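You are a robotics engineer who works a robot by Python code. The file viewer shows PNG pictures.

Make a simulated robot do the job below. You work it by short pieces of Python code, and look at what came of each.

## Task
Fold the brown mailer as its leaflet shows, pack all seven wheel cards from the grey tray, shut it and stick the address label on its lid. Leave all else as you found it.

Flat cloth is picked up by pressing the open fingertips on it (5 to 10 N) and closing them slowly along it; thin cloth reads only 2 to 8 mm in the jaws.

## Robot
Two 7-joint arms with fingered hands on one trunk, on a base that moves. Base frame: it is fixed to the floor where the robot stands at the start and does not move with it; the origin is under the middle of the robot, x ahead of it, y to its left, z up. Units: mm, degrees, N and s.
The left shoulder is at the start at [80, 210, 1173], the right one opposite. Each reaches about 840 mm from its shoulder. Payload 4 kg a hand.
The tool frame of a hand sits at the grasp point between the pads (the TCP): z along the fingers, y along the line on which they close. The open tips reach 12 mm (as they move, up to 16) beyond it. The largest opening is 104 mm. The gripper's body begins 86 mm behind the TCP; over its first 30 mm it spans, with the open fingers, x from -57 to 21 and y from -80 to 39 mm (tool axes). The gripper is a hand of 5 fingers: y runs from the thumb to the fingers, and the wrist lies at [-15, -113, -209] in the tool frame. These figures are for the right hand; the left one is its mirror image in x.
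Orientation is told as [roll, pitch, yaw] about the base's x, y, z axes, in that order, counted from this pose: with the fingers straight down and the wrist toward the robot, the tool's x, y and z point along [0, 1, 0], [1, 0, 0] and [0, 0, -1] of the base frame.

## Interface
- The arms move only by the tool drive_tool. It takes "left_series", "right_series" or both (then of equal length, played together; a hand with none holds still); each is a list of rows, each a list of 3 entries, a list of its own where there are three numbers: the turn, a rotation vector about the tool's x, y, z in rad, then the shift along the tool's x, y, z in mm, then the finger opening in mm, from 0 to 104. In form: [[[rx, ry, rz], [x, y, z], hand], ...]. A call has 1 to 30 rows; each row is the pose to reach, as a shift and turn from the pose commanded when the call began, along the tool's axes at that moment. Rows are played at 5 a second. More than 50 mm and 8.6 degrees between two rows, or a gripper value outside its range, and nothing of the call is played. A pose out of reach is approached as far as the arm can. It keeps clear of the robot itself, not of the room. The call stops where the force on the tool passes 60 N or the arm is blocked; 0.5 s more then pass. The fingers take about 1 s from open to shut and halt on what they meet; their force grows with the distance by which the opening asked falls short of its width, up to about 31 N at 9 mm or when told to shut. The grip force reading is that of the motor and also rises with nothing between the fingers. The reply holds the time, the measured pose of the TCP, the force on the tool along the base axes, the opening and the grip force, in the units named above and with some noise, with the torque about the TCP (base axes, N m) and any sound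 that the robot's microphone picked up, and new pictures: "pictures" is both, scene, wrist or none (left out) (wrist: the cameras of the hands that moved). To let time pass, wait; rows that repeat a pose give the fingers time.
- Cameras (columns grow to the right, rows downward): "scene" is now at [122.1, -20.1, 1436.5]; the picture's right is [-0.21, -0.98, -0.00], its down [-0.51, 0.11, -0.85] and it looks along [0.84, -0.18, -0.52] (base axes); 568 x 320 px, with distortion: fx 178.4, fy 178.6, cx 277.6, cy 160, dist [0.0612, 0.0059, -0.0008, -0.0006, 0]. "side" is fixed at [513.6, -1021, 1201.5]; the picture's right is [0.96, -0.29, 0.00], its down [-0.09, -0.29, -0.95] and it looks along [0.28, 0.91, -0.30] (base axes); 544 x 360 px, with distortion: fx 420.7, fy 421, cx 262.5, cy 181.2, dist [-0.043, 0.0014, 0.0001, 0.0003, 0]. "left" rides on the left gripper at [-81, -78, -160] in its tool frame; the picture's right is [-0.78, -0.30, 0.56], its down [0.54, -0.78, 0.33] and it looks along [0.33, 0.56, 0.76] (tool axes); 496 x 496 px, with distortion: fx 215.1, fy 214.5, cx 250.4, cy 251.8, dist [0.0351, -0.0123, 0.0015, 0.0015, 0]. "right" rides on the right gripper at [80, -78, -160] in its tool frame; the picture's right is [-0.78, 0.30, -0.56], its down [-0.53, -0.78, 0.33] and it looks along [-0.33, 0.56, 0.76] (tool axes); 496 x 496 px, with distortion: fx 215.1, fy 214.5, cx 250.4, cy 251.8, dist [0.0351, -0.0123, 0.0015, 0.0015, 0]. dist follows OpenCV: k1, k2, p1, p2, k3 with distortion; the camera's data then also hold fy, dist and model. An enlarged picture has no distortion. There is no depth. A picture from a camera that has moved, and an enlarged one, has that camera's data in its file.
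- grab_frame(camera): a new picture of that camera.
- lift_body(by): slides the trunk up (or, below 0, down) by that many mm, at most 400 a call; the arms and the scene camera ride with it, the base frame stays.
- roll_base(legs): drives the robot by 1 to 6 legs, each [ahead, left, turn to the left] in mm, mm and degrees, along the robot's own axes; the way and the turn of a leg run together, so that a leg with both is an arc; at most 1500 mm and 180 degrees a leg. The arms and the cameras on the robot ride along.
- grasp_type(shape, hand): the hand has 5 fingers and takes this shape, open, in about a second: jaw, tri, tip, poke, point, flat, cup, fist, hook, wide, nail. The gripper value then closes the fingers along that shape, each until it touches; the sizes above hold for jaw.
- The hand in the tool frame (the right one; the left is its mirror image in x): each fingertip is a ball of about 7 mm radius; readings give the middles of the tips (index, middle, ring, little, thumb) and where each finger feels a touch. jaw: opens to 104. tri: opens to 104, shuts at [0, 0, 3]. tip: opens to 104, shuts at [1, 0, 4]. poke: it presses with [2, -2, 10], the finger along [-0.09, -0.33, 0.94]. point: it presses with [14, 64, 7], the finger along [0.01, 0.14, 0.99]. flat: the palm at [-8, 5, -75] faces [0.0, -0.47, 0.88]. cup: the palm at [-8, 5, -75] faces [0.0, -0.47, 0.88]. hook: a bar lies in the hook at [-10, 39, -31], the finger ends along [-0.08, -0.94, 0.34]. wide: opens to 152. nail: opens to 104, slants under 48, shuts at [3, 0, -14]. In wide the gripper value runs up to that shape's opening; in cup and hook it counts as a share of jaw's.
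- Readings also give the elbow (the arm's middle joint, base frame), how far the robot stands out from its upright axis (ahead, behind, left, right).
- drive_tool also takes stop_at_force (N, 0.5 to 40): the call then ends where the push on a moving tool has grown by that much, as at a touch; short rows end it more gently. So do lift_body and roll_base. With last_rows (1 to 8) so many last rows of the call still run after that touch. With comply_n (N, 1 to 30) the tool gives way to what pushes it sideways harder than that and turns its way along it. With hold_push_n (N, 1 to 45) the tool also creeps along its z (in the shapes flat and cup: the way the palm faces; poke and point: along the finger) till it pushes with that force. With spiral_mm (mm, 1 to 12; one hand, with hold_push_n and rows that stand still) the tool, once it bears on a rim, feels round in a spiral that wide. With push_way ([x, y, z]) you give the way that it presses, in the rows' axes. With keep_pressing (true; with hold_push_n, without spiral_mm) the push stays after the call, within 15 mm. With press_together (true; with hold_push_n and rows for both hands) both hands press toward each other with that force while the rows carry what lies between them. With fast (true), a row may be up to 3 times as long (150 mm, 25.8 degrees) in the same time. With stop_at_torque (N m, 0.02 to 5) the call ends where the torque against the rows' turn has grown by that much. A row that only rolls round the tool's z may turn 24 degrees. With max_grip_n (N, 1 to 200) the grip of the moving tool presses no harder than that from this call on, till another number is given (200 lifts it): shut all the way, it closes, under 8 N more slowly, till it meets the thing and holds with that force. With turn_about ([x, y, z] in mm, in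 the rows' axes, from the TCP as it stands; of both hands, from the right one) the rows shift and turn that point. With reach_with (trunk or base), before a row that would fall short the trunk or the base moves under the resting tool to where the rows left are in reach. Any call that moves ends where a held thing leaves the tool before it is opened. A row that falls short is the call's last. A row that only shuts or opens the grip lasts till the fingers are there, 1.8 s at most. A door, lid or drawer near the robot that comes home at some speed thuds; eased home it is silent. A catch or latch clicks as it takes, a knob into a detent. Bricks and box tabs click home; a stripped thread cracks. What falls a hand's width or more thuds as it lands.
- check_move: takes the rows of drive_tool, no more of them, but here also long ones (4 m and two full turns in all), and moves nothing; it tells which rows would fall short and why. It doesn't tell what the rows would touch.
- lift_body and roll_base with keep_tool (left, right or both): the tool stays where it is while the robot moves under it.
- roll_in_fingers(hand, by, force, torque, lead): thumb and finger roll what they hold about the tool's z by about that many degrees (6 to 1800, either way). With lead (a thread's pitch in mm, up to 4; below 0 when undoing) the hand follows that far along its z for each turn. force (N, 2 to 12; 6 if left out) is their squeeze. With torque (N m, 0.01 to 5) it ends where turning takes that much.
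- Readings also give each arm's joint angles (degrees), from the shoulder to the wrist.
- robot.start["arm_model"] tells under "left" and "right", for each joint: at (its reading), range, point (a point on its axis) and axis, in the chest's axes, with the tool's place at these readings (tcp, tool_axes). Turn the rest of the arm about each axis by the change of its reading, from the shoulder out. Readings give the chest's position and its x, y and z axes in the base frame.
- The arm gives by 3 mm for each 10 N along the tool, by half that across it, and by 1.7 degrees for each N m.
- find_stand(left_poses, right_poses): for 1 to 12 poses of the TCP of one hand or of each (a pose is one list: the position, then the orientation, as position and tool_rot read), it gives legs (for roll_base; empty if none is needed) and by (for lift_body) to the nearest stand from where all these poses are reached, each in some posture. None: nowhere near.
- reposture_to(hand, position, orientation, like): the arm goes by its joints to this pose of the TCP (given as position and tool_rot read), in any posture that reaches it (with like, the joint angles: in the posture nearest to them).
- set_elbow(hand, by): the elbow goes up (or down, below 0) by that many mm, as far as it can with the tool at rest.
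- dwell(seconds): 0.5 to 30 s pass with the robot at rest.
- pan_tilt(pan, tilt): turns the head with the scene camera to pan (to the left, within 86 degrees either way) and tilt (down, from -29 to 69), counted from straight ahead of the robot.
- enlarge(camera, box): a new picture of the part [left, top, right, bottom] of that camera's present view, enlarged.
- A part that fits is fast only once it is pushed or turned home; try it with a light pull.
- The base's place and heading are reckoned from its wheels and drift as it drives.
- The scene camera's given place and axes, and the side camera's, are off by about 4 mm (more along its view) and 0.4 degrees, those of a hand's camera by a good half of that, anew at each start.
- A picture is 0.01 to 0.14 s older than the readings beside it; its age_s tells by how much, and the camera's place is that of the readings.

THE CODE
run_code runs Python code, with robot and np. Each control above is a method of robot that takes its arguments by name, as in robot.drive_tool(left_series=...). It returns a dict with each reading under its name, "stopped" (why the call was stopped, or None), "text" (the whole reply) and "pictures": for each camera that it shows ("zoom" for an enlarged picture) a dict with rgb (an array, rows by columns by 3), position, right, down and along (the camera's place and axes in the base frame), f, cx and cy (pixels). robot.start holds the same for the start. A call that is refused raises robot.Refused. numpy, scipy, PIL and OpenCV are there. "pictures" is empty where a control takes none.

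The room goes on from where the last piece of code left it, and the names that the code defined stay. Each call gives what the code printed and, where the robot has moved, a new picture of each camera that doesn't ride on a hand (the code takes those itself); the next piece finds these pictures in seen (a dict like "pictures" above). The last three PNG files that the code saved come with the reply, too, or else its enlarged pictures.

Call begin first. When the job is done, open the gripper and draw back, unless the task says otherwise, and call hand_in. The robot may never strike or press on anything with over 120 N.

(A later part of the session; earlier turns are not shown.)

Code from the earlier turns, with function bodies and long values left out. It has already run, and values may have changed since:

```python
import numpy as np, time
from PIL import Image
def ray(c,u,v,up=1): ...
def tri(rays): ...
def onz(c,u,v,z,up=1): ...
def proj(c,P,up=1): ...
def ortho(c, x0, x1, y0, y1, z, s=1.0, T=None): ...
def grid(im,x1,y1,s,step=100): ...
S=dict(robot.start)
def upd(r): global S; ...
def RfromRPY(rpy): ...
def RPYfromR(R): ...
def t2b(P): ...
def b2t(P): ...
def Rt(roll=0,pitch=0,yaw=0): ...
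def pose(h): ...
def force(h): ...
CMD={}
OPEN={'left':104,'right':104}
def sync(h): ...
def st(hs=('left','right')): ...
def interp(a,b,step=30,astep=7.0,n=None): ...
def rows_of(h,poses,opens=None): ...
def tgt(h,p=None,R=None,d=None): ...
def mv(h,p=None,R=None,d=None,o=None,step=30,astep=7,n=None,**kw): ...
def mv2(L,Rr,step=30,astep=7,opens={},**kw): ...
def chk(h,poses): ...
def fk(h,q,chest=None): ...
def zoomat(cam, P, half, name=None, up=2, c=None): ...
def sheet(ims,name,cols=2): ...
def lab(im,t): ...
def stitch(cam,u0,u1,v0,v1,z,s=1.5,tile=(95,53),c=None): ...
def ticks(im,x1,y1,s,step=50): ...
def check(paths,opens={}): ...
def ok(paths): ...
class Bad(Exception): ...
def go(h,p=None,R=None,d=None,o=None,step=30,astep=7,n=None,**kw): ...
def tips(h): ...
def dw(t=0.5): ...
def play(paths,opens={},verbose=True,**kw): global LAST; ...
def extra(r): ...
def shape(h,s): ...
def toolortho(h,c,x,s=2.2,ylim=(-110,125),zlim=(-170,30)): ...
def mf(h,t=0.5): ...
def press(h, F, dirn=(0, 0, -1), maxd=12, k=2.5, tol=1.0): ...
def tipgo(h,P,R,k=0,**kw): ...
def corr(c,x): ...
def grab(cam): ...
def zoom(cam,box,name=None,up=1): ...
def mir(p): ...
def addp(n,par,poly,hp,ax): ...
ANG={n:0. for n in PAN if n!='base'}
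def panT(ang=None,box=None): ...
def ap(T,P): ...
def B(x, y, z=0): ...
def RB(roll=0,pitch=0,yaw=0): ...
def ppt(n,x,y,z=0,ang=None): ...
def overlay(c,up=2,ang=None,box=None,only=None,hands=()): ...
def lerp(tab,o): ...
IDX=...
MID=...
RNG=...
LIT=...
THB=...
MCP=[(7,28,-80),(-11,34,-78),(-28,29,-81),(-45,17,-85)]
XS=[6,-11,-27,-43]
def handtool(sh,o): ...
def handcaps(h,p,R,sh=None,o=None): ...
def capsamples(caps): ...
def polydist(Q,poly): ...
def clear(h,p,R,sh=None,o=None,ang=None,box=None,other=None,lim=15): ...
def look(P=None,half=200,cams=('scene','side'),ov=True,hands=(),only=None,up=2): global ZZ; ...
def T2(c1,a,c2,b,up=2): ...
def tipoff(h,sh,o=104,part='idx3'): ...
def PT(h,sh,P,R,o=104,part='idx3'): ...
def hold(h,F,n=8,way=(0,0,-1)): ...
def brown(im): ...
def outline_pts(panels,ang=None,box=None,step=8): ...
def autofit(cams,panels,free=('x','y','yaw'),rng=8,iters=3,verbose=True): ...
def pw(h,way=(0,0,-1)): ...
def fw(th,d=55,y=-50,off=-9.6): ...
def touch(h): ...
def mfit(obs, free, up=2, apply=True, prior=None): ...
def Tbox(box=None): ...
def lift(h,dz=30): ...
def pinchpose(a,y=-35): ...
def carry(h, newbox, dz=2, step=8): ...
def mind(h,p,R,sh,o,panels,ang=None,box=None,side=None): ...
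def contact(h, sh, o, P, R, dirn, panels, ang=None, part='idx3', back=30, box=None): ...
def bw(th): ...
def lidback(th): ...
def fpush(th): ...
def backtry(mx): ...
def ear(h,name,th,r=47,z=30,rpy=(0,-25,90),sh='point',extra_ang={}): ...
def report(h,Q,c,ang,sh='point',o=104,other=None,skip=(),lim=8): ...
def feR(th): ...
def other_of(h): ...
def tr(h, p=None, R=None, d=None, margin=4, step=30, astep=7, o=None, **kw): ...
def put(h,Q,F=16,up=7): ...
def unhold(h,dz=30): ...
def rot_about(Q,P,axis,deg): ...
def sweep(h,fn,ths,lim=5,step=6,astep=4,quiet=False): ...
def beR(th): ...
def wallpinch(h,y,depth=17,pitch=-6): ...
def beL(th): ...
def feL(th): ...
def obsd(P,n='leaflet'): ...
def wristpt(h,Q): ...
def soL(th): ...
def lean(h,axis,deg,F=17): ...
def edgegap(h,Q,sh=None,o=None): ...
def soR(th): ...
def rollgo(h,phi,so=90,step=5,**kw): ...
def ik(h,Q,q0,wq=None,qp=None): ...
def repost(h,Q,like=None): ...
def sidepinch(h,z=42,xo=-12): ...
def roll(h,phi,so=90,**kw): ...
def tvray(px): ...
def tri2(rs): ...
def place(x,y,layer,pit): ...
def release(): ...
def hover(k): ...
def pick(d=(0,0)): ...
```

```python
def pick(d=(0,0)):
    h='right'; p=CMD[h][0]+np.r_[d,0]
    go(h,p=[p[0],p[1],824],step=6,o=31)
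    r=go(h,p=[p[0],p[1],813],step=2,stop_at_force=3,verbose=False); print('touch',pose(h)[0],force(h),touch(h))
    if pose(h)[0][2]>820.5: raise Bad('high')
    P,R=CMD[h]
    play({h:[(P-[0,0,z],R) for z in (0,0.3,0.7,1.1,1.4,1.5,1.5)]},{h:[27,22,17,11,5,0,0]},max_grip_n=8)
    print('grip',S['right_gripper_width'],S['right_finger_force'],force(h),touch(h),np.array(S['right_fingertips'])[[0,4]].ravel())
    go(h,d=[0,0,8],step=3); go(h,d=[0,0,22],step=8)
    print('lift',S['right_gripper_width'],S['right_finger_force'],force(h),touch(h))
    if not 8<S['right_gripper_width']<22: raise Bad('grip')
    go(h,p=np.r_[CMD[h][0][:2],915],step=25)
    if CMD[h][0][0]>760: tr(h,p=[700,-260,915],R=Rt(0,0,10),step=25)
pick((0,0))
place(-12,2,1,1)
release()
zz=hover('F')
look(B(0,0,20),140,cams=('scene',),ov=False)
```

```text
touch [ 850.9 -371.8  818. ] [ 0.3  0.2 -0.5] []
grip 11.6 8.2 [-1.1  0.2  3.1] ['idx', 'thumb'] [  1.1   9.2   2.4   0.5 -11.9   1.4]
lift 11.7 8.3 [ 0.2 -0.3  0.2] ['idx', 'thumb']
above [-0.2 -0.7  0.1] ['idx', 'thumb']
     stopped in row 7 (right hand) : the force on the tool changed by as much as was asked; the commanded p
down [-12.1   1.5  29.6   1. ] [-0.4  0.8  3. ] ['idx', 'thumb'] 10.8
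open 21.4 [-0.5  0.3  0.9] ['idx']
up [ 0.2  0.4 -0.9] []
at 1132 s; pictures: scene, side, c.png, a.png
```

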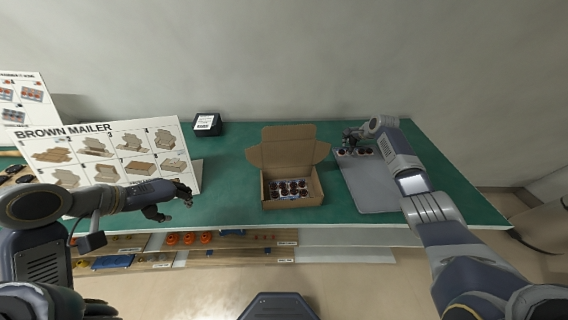

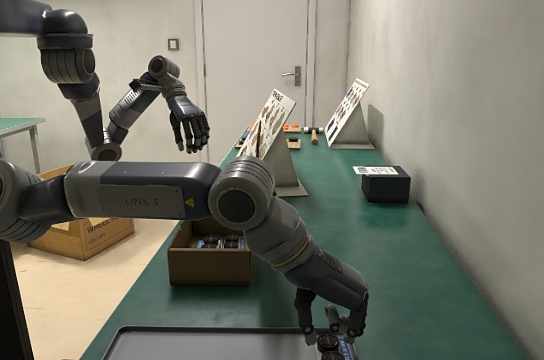

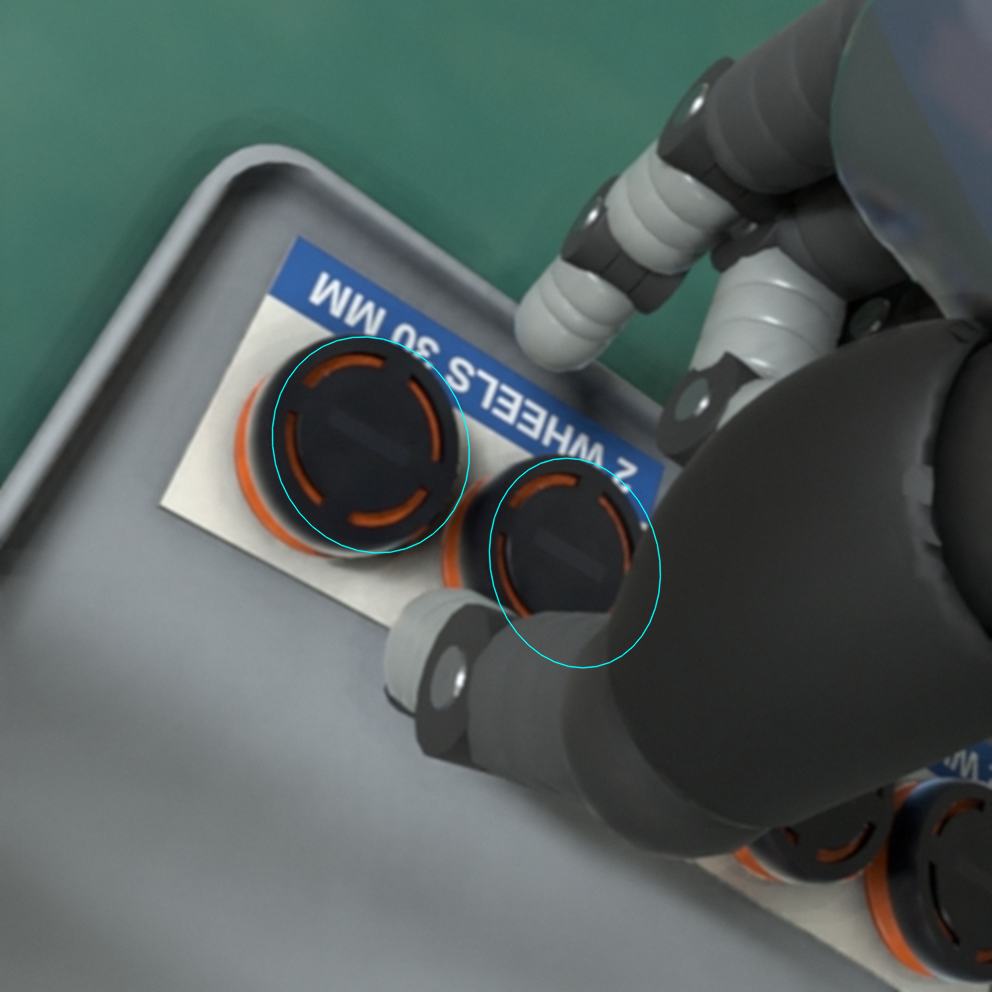

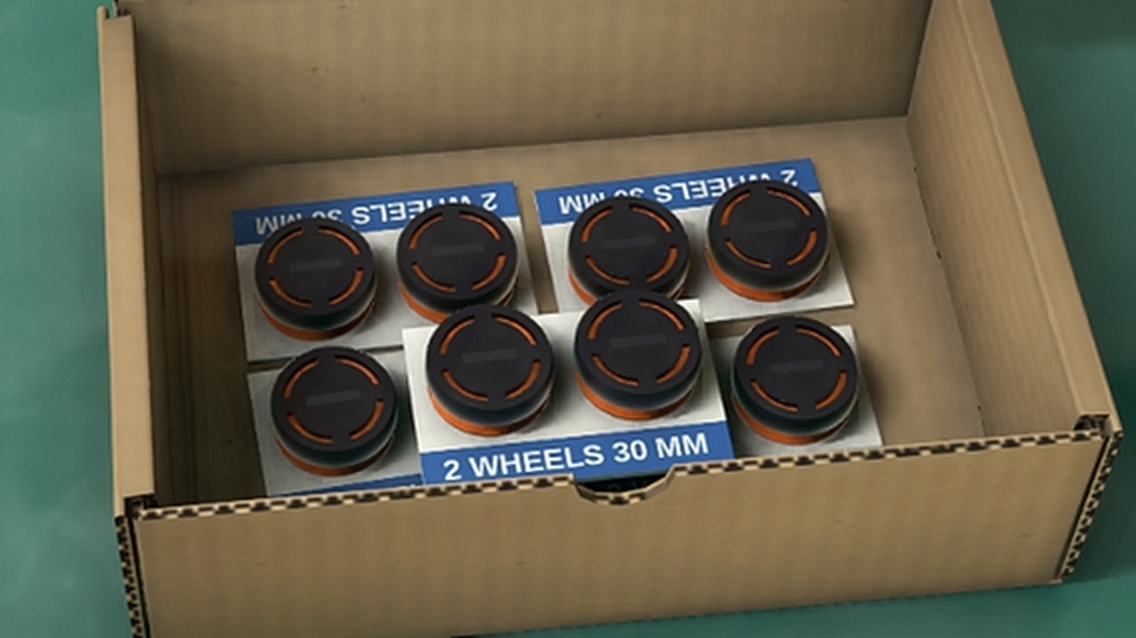

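```python
_pl=place
def place(x,y,layer,pit): _pl(x,y,layer*13.3/16,pit)
pick((0,0))
place(28,40,1,-3)
release()
zz=hover('G')
look(B(0,0,20),140,cams=('scene',),ov=False)
```

```text
touch [ 912.3 -264.2  818.2] [-0.1 -0.1  0.2] ['idx']
grip 14.2 7.5 [-0.8  0.5  0.4] ['idx', 'thumb'] [  1.3  10.9   3.6   0.7 -11.3   1.6]
lift 14.4 7.7 [ 0.2 -0.5  0.1] ['idx', 'thumb']
above [ 0.3 -0.7 -0.1] ['idx', 'thumb']
     stopped in row 6 (right hand) : the force on the tool changed by as much as was asked; the commanded p
down [26.6 41.7 30.8  1. ] [-0.4  1.1  1. ] ['idx', 'thumb'] 9.1
open 23.7 [ 0.8 -0.3  0.1] []
up [ 0.1 -0.6 -0.3] []
at 1163 s; pictures: scene, side, c.png, a.png
```

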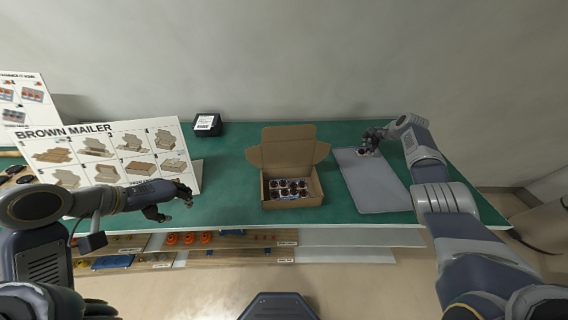

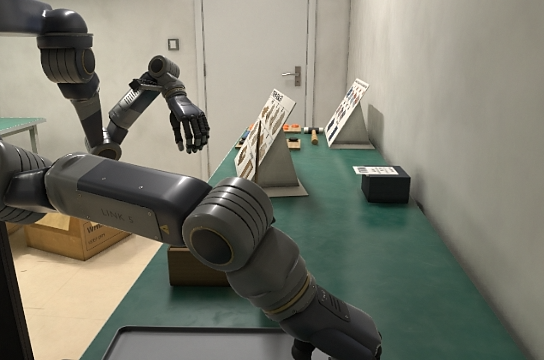

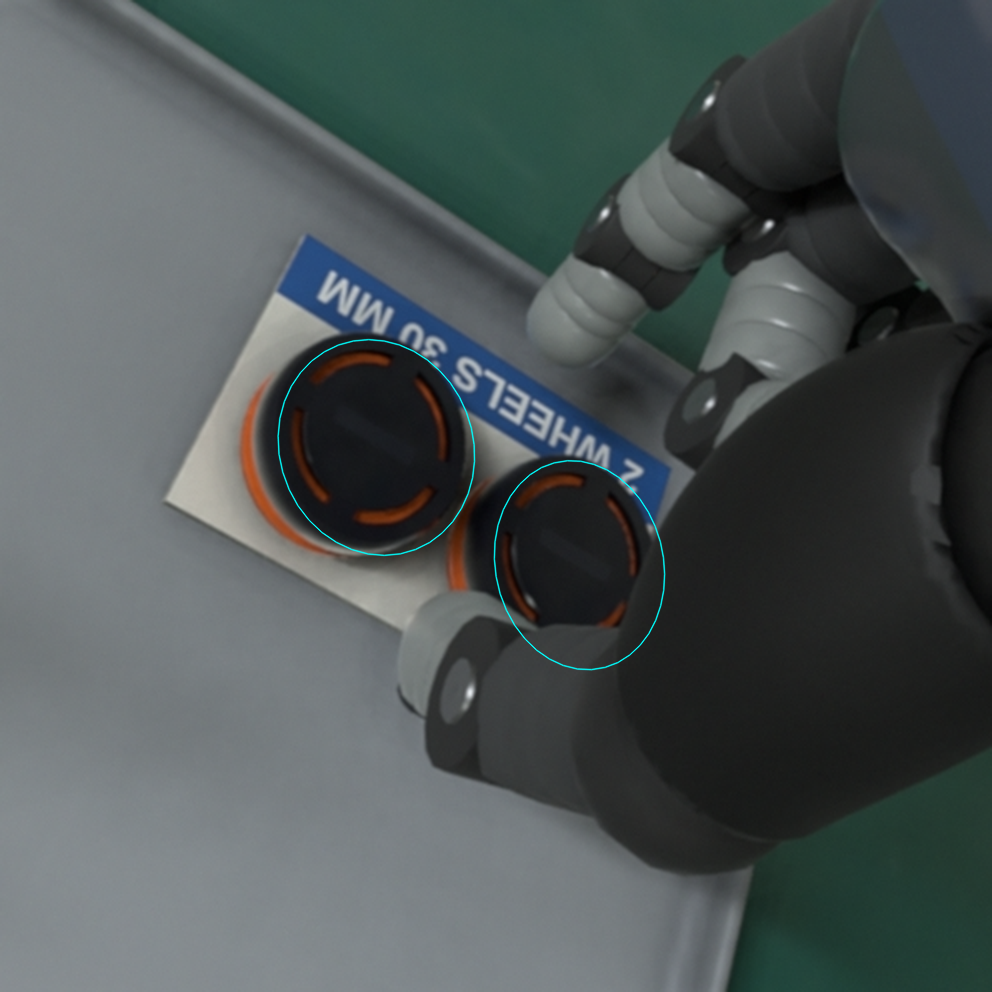

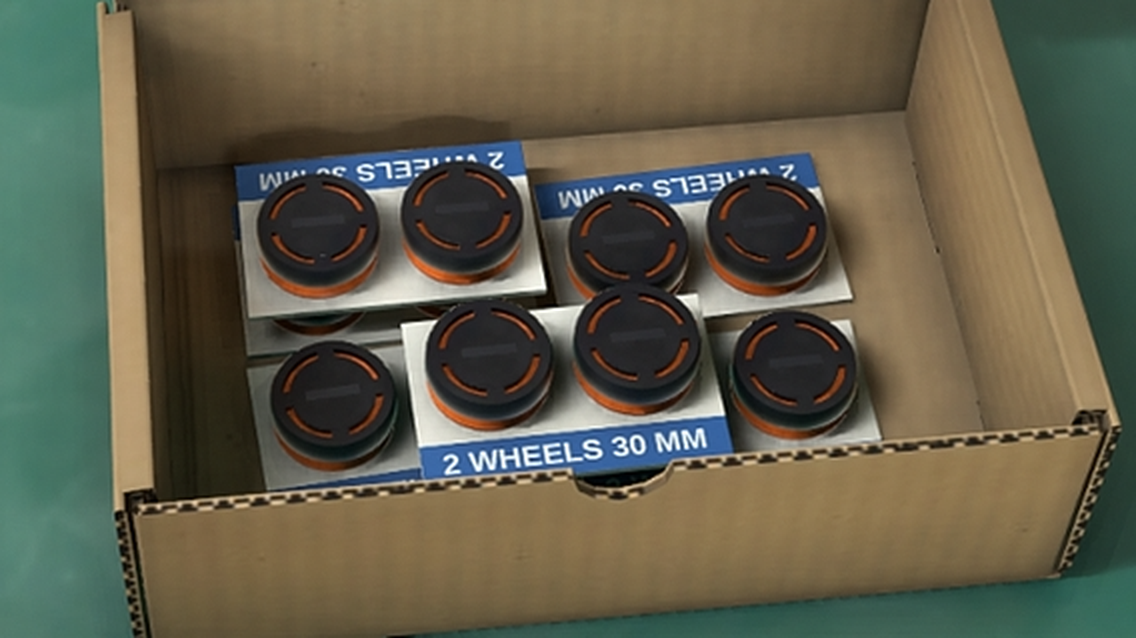

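```python
pick((0.5,0))
place(28,-38,1,-3)
release()
tr('right',p=B(-40,-190,140),R=RB(0,0,30))
look(B(0,0,20),140,cams=('scene',),ov=False)
z=zoomat('scene',B(70,0,170),230,'b.png',c=grab('scene')); ZL=z
z=zoomat('side',B(70,0,150),220,'c.png',c=grab('side')); ZS=z
st()
```

```text
touch [ 912.5 -356.8  818. ] [-0.2  0.4  1. ] ['idx']
grip 17.6 8.2 [1.  0.5 2.3] ['idx', 'thumb'] [  1.2   8.7   2.    1.3 -11.8   1. ]
lift 17.3 7.6 [-1.8 -1.  -0.8] ['idx', 'thumb']
above [-0.5  0.2  0.4] ['idx', 'thumb']
     stopped in row 6 (right hand) : the force on the tool changed by as much as was asked; the commanded p
down [ 26.4 -40.4  30.9   1. ] [0.3 0.1 0.4] ['idx', 'thumb'] 9.8
open 22.7 [ 0.1  0.  -0.5] []
up [-0.3  0.5  0. ] []
L p [544.2 329.4 949. ] rpy [  0.   -5.1 -45. ] F [-0.9  0.1 -0.1] w 39.4 gf 0.1 jaw q [  91   35  -57  123   76 -103  -35] elb [256. 424. 924.]
R p [ 672.2 -186.3  940.9] rpy [ 0.  -0.1 35.4] F [ 0.6 -0.2  0.5] w 22.7 gf 0.0 tip q [ 51  40 -42 106  51 -98 -20] elb [ 381. -310.  936.]
at 1186 s; pictures: scene, side, a.png, b.png, c.png
```

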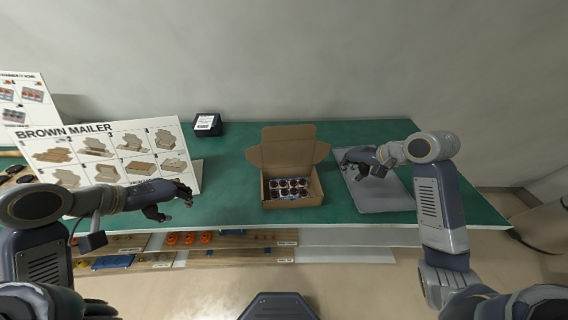

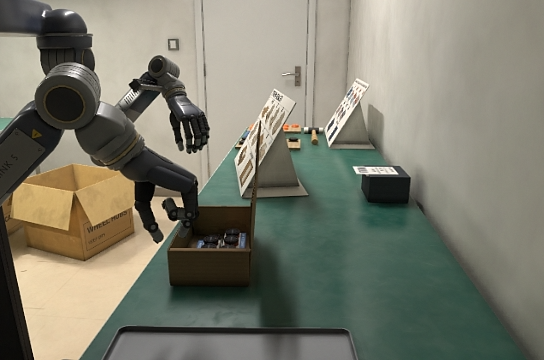

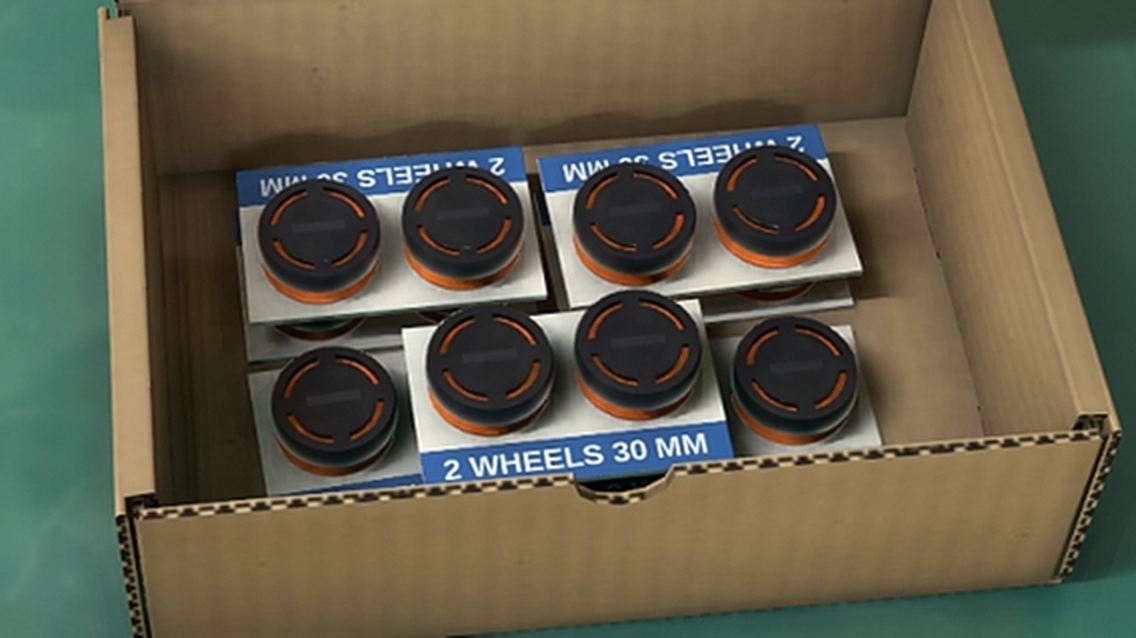

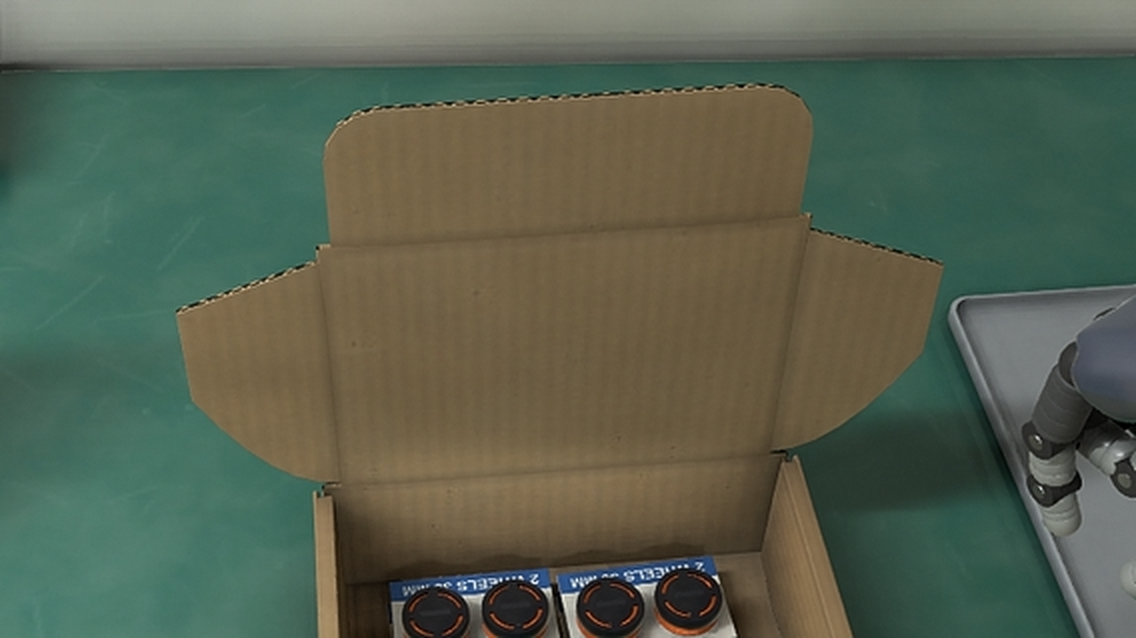

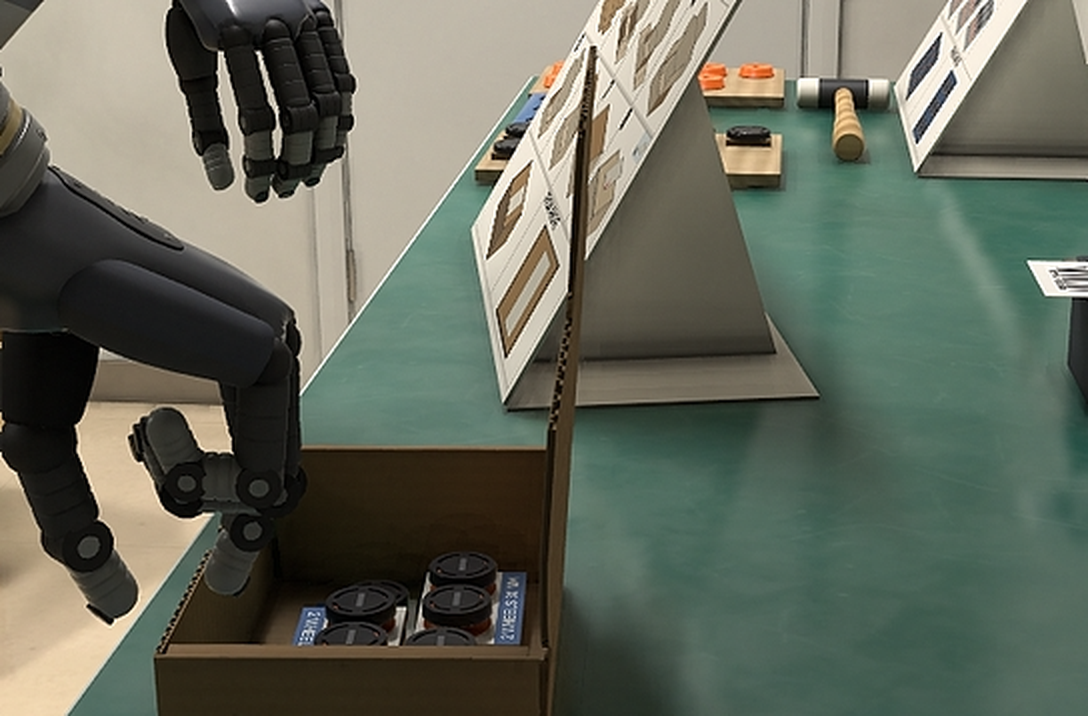

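```python
obs=[(ZL,(318,247),'lid',(271,96.5,0)),(ZL,(810,213),'lid',(271,-96.5,0)),(ZL,(177,313),'lfL',(244,155,1.5)),(ZL,(191,399),'lfL',(195,155,1.5)),
     (ZL,(943,264),'lfR',(244,-155,0)),(ZL,(923,352),'lfR',(195,-155,1.5)),(ZL,(372,109),'tuck',(334,69,0)),(ZL,(768,85),'tuck',(334,-69,0)),
     (ZS,(551,428),'lfR',(244,-155,0)),(ZS,(156,655),'soR',(-70.5,-177,-1.5)),(ZS,(593,47),'tuck',(334,69,0)),(ZS,(571,292),'lid',(271,-96.5,0)),
     (ZZ['scene'],(137,511),'front',(-136.5,105,0)),(ZZ['scene'],(1103,433),'front',(-136.5,-105,0))]
mfit(obs,['x','y','yaw','back','lid','tuck','lfL','lfR'])
ex=Tbox()[:3,0]; by=Tbox()[:3,1]
Image.fromarray(overlay(ZL,2)).save('a.png'); Image.fromarray(overlay(ZS,2)).save('b.png')
T=panT(); print(T['lid'], ppt('lid',271,0,0,ANG))
print(IDX,MID,RNG,LIT,THB,MCP,XS)
```

```text
fit {'x': 693.8, 'y': 7.5, 'yaw': 5.5, 'back': 85.1, 'lid': 1.1, 'tuck': 0.6, 'lfL': -1.2, 'lfR': 3.0} res [ 1.4  0.7 -1.1  1.7  1.1 -0.4  1.9  0.5 -1.5  0.6 -2.3  1.8  4.7 -0.2 -3.5  0.5  0.7  0.3  0.1 -0.8 -0.4 -0.2  0.6  3.   0.7  0.2 -1.7 -0.6]
[[  0.1  -0.1  -1.  759.2]
 [  0.    1.   -0.1  13.8]
 [  1.    0.    0.1 732.8]
 [  0.    0.    0.    1. ]] [ 777.2   15.5 1003.2]
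{104: [(43, -35), (52, -11), (58, 3)], 60: [(43, -35), (41, -10), (37, 3.5)], 20: [(30, -33), (21, -8), (16, 3)], 0: [(23, -33), (13, -8), (6, 4)], 152: [(64, -51), (77, -29), (83, -14)]} {104: [(63, -40), (65, -11), (59, 4)], 60: [(57, -35), (50, -7), (37, 4)], 20: [(45, -30), (31, -5), (17, 4)], 0: [(37, -28), (22, -4), (6, 4)], 152: [(77, -56), (87, -29), (83, -13.5)]} {104: [(52, -38), (59, -14), (60, 0.5)], 60: [(48, -35), (46, -11), (38, 0.7)], 20: [(36, -33), (26, -9), (18, 1)], 0: [(29, -32), (18, -8), (7, 0)], 152: [(68, -53), (80, -31), (83, -17)]} {104: [(38, -50), (49, -32), (57, -19)], 60: [(32, -46), (38, -26), (39, -12)], 20: [(24, -44), (23, -25), (20, -12)], 0: [(19, -43), (15, -24), (9, -12)], 152: [(48, -60), (63, -46), (76, -36)]} {104: [(-42, -50), (-55, -18), (-59, 2)], 60: [(-42, -50), (-46, -17), (-38, 3)], 20: [(-37, -48), (-25, -15), (-17, 3)], 0: [(-33, -47), (-17, -15), (-7, 3)], 152: [(-42, -50), (-67, -27), (-84, -15.5)]} [(7, 28, -80), (-11, 34, -78), (-28, 29, -81), (-45, 17, -85)] [6, -11, -27, -43]
at 1186 s; pictures: a.png, b.png
```

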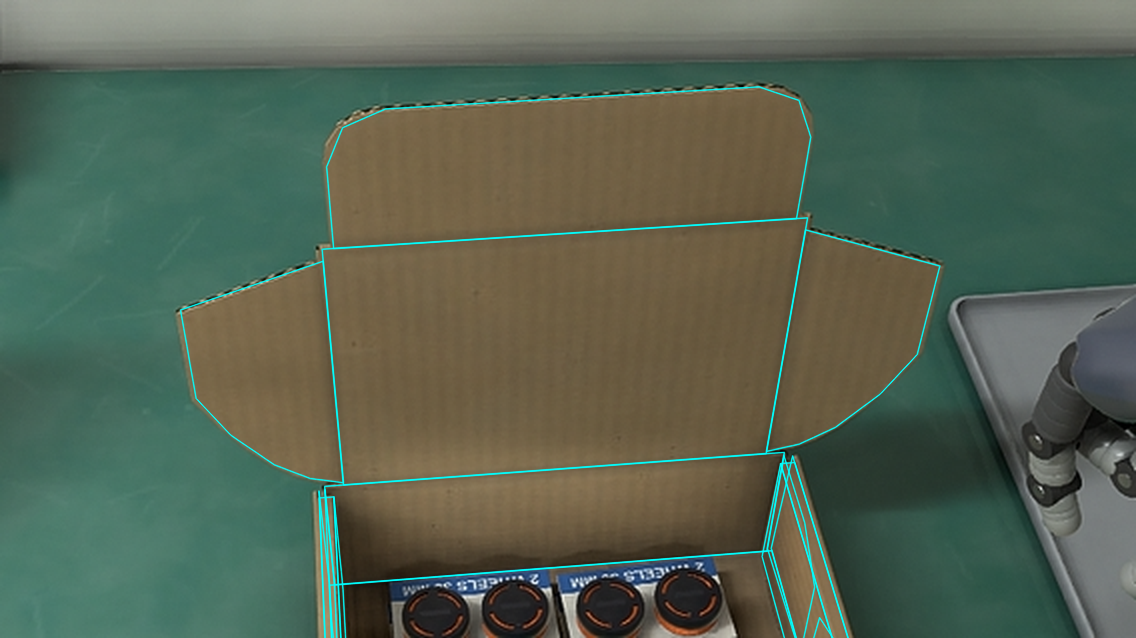

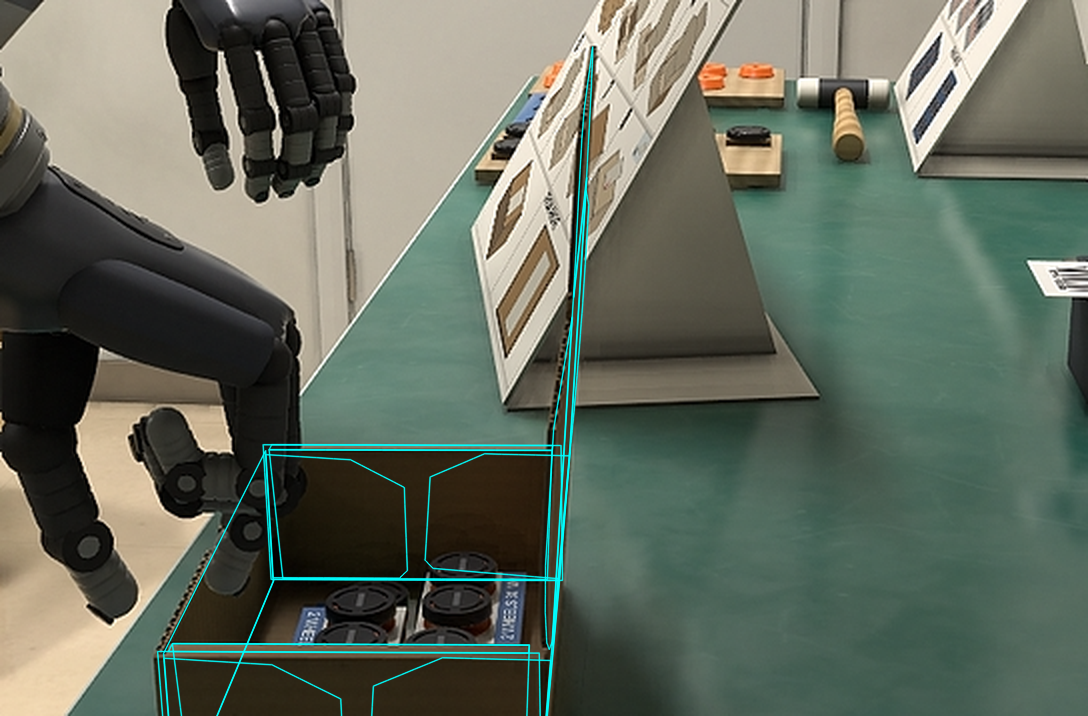

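```python
def toppinch(h,lx,y,pit):
    R=RB(0,pit,0); P=ppt('lid',lx,y,0,ANG)
    return (P-R@np.array([0,0,3.5]),R)
for pit in (4,0,-5):
  for lx in (276,270,264,258):
    Q=toppinch('left',lx,-45,pit)
    print(pit,lx,[c for c in clear('left',*Q,'jaw',3,lim=8) if c[2][-1]!='3'][:4])
Q=toppinch('left',266,-45,2)
print(check({'left':[(Q[0]+[0,0,85],Q[1]),Q]}))
def flapQ(h,phi,r=46,lx=222,az=None,el=12):
    s=-1 if h=='right' else 1; pn='lfR' if h=='right' else 'lfL'
    a=dict(ANG); a[pn]=phi
    P=ppt(pn,lx,s*(96.5+r),-(1.55+7),a)
    az=np.interp(phi,[0,50,90,140],[100,92,78,50]) if az is None else az
    # finger direction: azimuth az (towards the middle), el below level; thumb side up
    f=np.cos(np.radians(el))*(np.cos(np.radians(az))*ex-s*np.sin(np.radians(az))*by)+np.array([0,0,-np.sin(np.radians(el))])
    up=np.array([0,0,1.]); up=up-f*(up@f); up/=np.linalg.norm(up)
    X=up if h=='right' else -up
    R=np.c_[X,np.cross(f,X),f]
    return PT(h,'point',P,R),a
oc=handcaps('left',*Q,'jaw',3)
for phi in (0,15,30,50,70,90,110,125,140):
    q,a=flapQ('right',phi)
    print(phi,q[0],wristpt('right',q),clear('right',*q,'point',0,ang=a,other=oc,lim=8)[:4])
print(check({'right':[flapQ('right',p)[0] for p in (0,30,60,90,120,140)]}))
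```

```text
4 276 [(4.9, 'tuck', 'idx2'), (6.9, 'tuck', 'th2'), (7.1, 'tuck', 'lit2')]
4 270 [(4.8, 'tuck', 'idx2'), (6.9, 'tuck', 'th2'), (7.0, 'tuck', 'lit2')]
4 264 [(4.7, 'tuck', 'idx2'), (5.4, 'lid', 'idx2'), (6.9, 'tuck', 'lit2'), (7.0, 'tuck', 'th2')]
4 258 [(2.7, 'tuck', 'palm'), (4.7, 'lid', 'idx2'), (4.8, 'tuck', 'idx2'), (6.9, 'tuck', 'lit2')]
0 276 [(4.0, 'tuck', 'idx2'), (5.1, 'tuck', 'lit2'), (5.3, 'tuck', 'lit1')]
0 270 [(4.0, 'tuck', 'idx2'), (4.4, 'tuck', 'lit1'), (5.1, 'tuck', 'lit2')]
0 264 [(3.6, 'tuck', 'lit1'), (3.9, 'tuck', 'idx2'), (5.0, 'lid', 'idx2'), (5.0, 'tuck', 'lit2')]
0 258 [(0.8, 'tuck', 'palm'), (3.0, 'tuck', 'lit1'), (3.9, 'lid', 'idx2'), (3.9, 'tuck', 'idx2')]
-5 276 [(0.4, 'tuck', 'lit1'), (2.6, 'tuck', 'lit2'), (2.9, 'tuck', 'idx2'), (6.9, 'tuck', 'idx1')]
-5 270 [(-0.9, 'tuck', 'lit1'), (2.5, 'tuck', 'lit2'), (2.8, 'tuck', 'idx2'), (6.6, 'tuck', 'idx1')]
-5 264 [(-2.4, 'tuck', 'lit1'), (2.4, 'tuck', 'lit2'), (2.8, 'tuck', 'idx2'), (4.5, 'tuck', 'palm')]
-5 258 [(-3.6, 'tuck', 'lit1'), (-1.3, 'tuck', 'palm'), (2.4, 'tuck', 'lit2'), (2.7, 'lid', 'idx2')]
every row is in reach
left fingertips at the last pose, as now bent (base frame): [[732.0, -343.0, 997.0], [737.0, -327.0, 997.0], [742.0, -312.0, 1001.0], [750.0, -297.0, 1013.0], [681.0, -321.0, 999.0]]
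0 [ 736.6 -145.5  939.4] [ 683.  -375.6  968.1] [(-2.1, 'lfR', 'idx2'), (-1.5, 'lfR', 'idx3')]
15 [ 723.8 -144.8  940.2] [ 660.6 -372.5  969. ] [(0.0, 'lfR', 'idx3'), (1.0, 'lfR', 'idx2')]
30 [ 711.  -140.9  941. ] [ 638.4 -365.7  969.8] [(0.0, 'lfR', 'idx3'), (4.1, 'lfR', 'idx2')]
50 [ 695.5 -130.8  941.9] [ 610.4 -351.3  970.7] [(0.0, 'lfR', 'idx3'), (8.0, 'lfR', 'idx2')]
70 [ 682.9 -111.9  942.6] [ 571.6 -320.4  971.4] [(0.0, 'lfR', 'idx3')]
90 [675.8 -89.7 943. ] [ 539.9 -283.1  971.8] [(-0.0, 'lfR', 'idx3')]
110 [676.1 -61.5 943. ] [ 505.3 -224.8  971.8] [(0.0, 'lfR', 'idx3')]
125 [681.5 -40.9 942.8] [ 488.7 -177.4  971.6] [(0.0, 'lfR', 'idx3')]
140 [691.2 -21.8 942.3] [ 480.5 -128.7  971.1] [(0.0, 'lfR', 'idx3')]
every row is in reach
right fingertips at the last pose, as now bent (base frame): [[642.0, -301.0, 943.0], [587.0, -311.0, 944.0], [576.0, -314.0, 930.0], [567.0, -318.0, 920.0], [621.0, -271.0, 942.0]]
at 1186 s; pictures: scene, side
```

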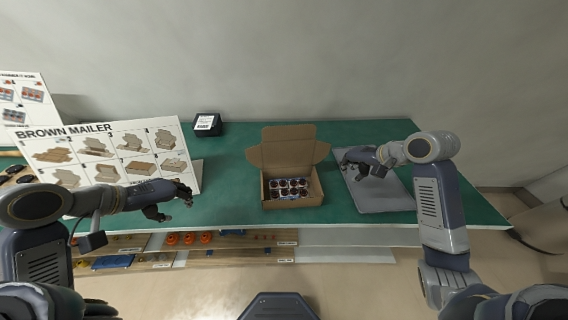

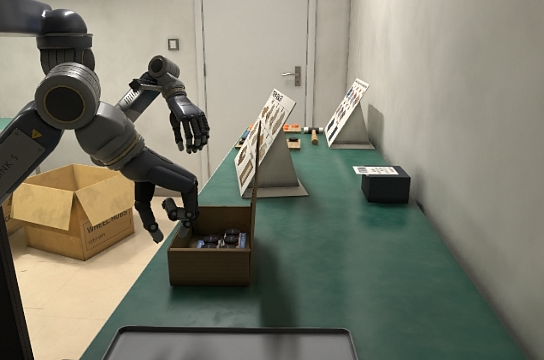

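```python
Q=toppinch('left',264,-42,4)
tr('left',p=[620,170,1040],R=Rt(0,0,-15),o=50)
tr('left',p=[700,40,1100],R=Q[1])
tr('left',p=Q[0]+Q[1]@np.array([0,0,-100.]))
tr('left',p=Q[0]+Q[1]@np.array([0,0,-20.]),step=15)
tr('left',p=Q[0],step=6,margin=2); print(force('left'),touch('left'))
st()
look(Q[0]+[0,0,20],130,cams=('scene','side','left'),ov=True,only=['lid','tuck'])
```

```text
[-0.6  0.6  0.2] []
L p [780.3 -28.1 998.6] rpy [0.2 4.3 5.4] F [-0.6  0.6  0.2] w 48.9 gf 0.1 jaw q [ -4  91 -82  63  56 -87  71] elb [ 578.  259. 1178.]
R p [ 671.8 -187.2  940. ] rpy [ 0.1 -0.1 35.3] F [ 0.6 -0.2  0.1] w 22.7 gf 0.1 tip q [ 52  40 -43 107  52 -97 -19] elb [ 379. -312.  939.]
at 1195 s; pictures: scene, side, a.png, b.png, c.png
```

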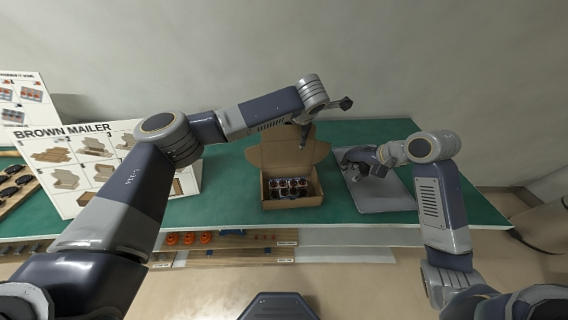

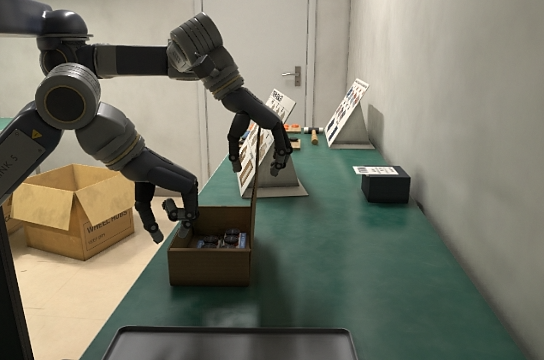

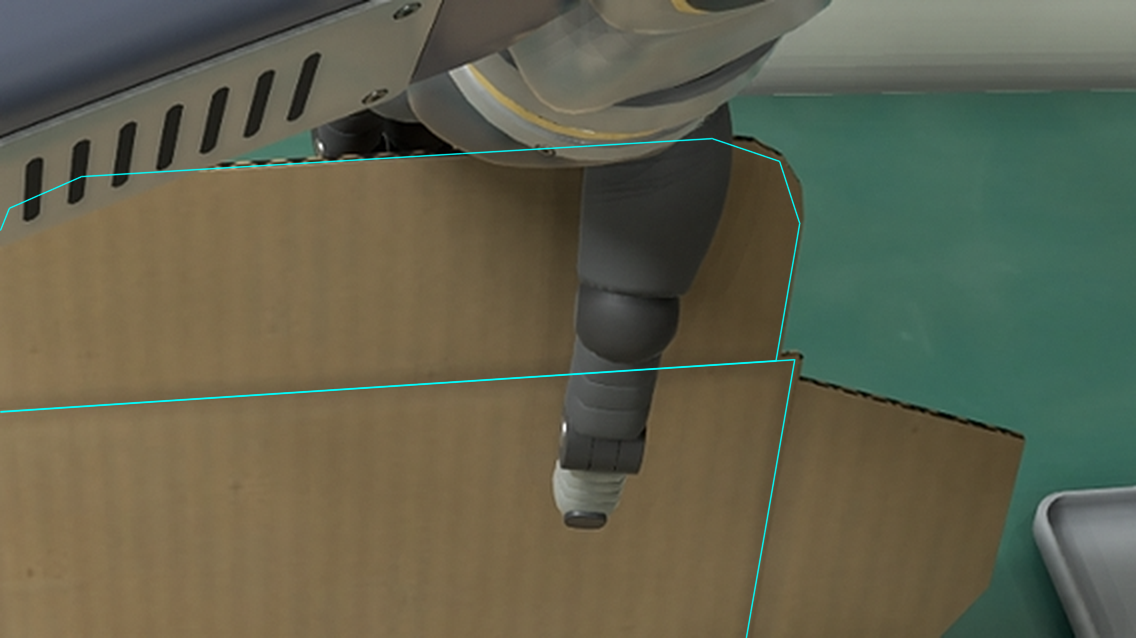

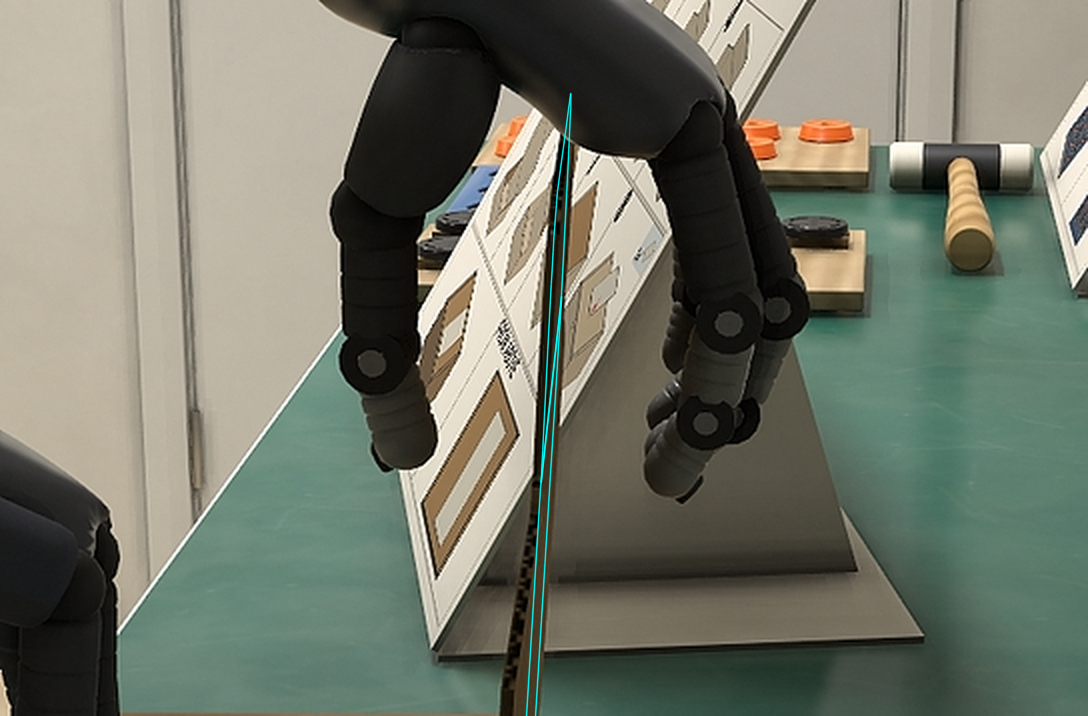

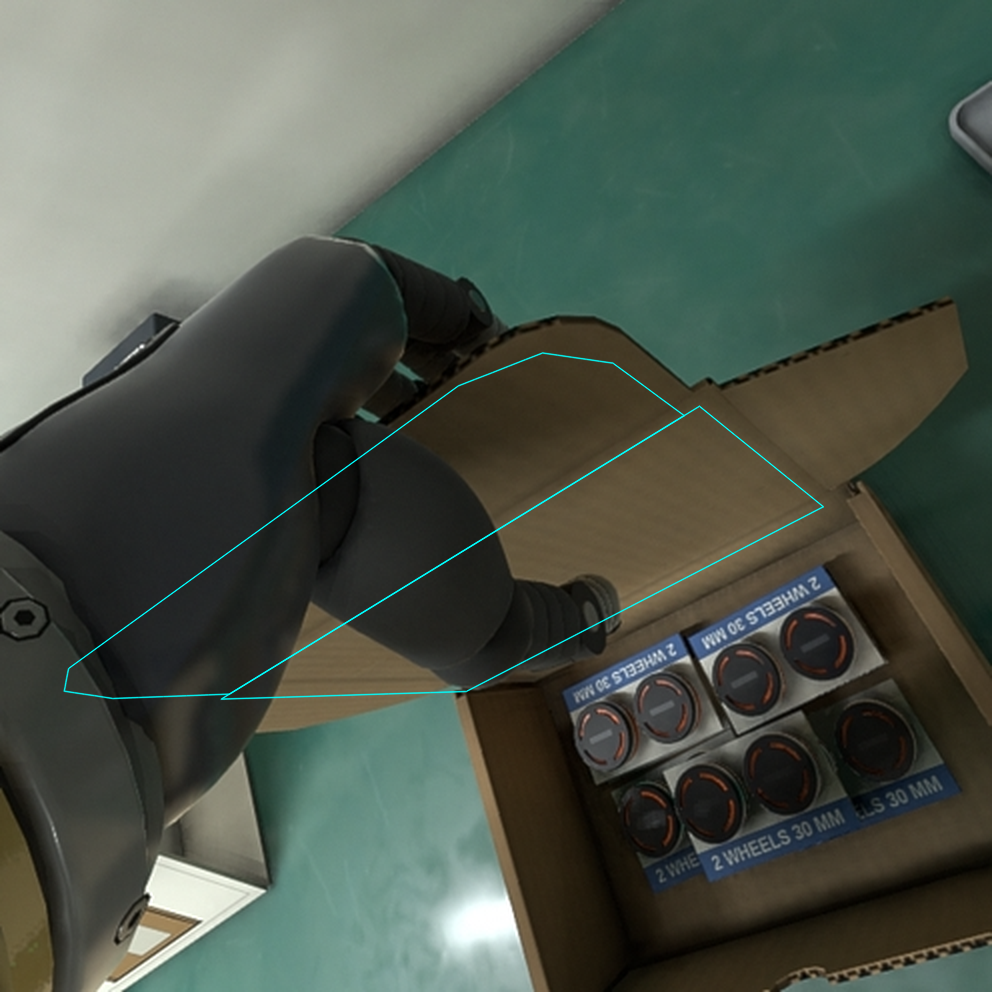

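```python
play({'left':[CMD['left']]*9},{'left':[40,30,22,16,11,7,3,0,0]},max_grip_n=30)
print(S['left_gripper_width'],S['left_finger_force'],force('left'),touch('left'),np.array(S['left_fingertips']).round(1).tolist())
_fq=flapQ
def flapQ(h,phi,r=46,lx=220): return _fq(h,phi,r,lx,az=np.interp(phi,[-10,0,15,50,90,140],[112,112,106,94,84,66]))
tr('right',p=[680,-260,950],R=Rt(0,0,45))
shape('right','point'); OPEN['right']=0
q,a=flapQ('right',0)
tr('right',p=q[0]+[0,-75,0],R=q[1])
tr('right',p=q[0]+[18,-60,0])
tr('right',p=q[0]+12*ex,step=15,margin=2)
st()
look(ppt('lid',230,-100,0,ANG),150,cams=('scene','side'),ov=True,only=['lid','tuck','lfR'])
```

```text
6.7 29.8 [0.3 0.7 0.7] ['idx', 'mid', 'ring', 'thumb'] [[-4.5, 10.6, 2.7], [11.7, 9.0, 2.4], [26.2, 8.2, -1.9], [41.7, 9.1, -12.7], [-0.8, -2.1, 0.3]]
L p [ 780.1  -27.3 1000.5] rpy [0.2 4.  5.5] F [0.  0.4 0.8] w 5.8 gf 30.1 jaw q [ -4  91 -82  63  56 -87  71] elb [ 580.  261. 1178.]
R p [ 753.9 -157.8  937.8] rpy [78.   0.2 27.3] F [ 0.4 -0.6 -0.3] w 0.0 gf 0.0 point q [  32   52  -20   34   95 -100  -15] elb [ 464. -288.  981.]
at 1208 s; pictures: scene, side, a.png, b.png
```

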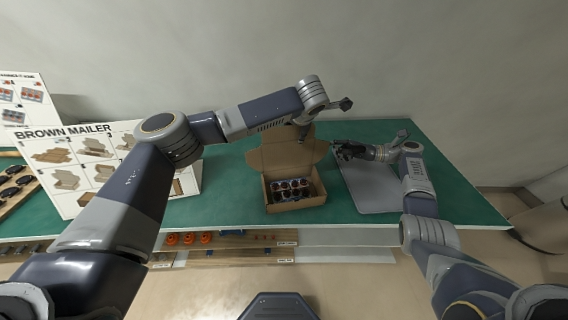

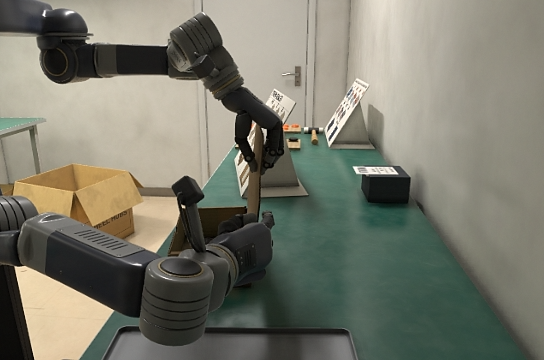

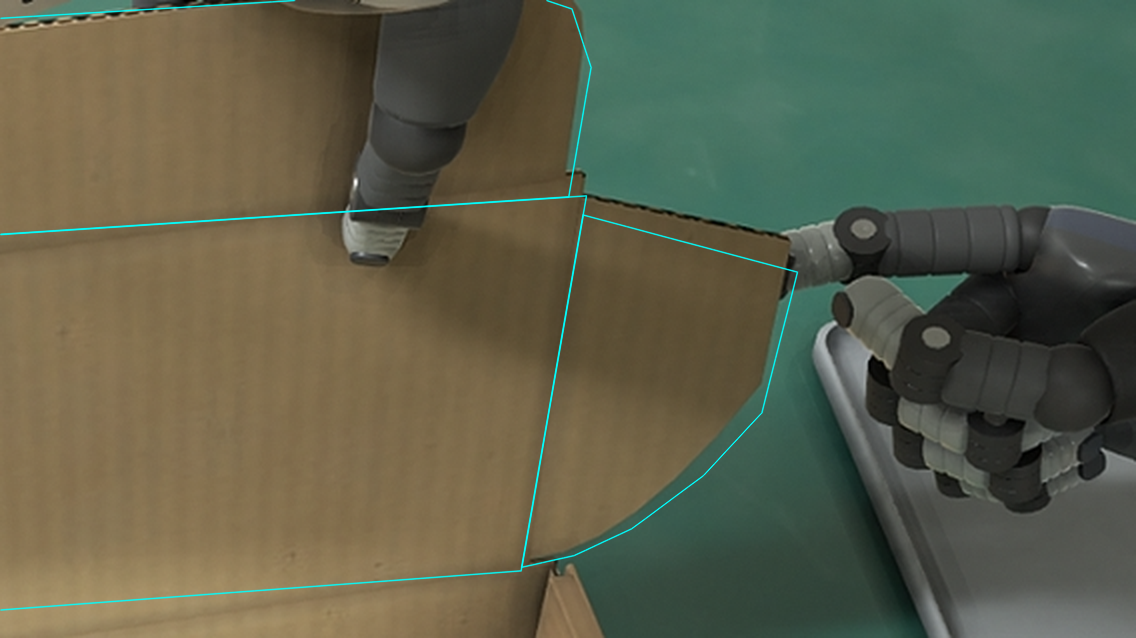

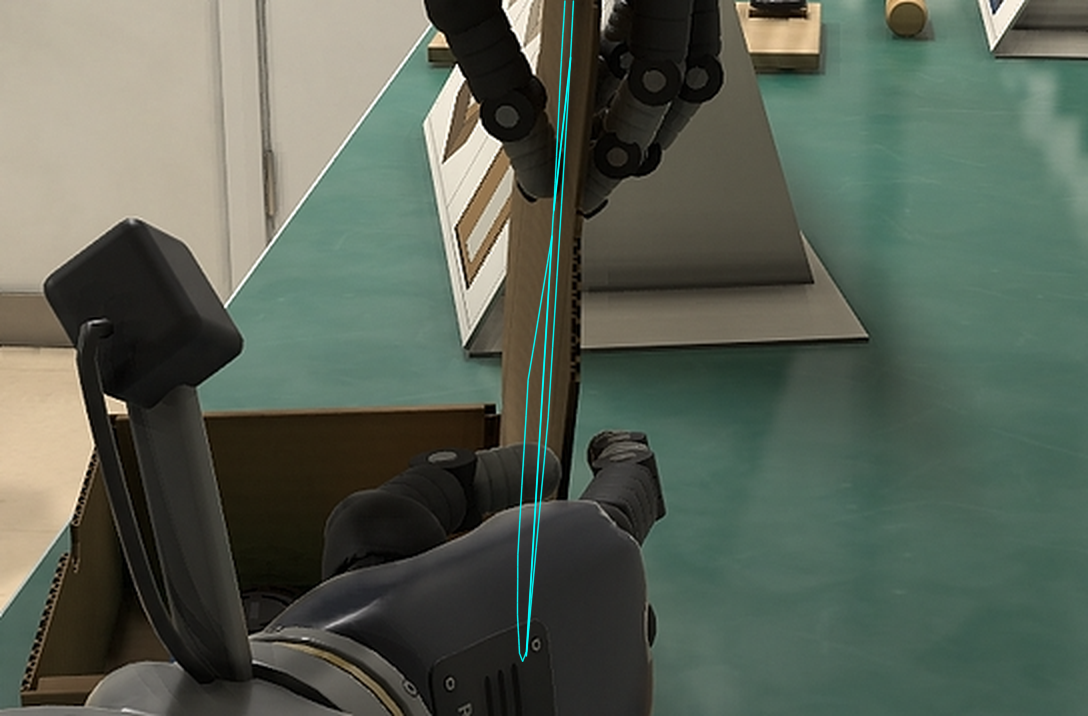

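```python
look(B(30,0,110),240,cams=('scene','side'),ov=False)
```

```text
at 1208 s; pictures: a.png, b.png
```

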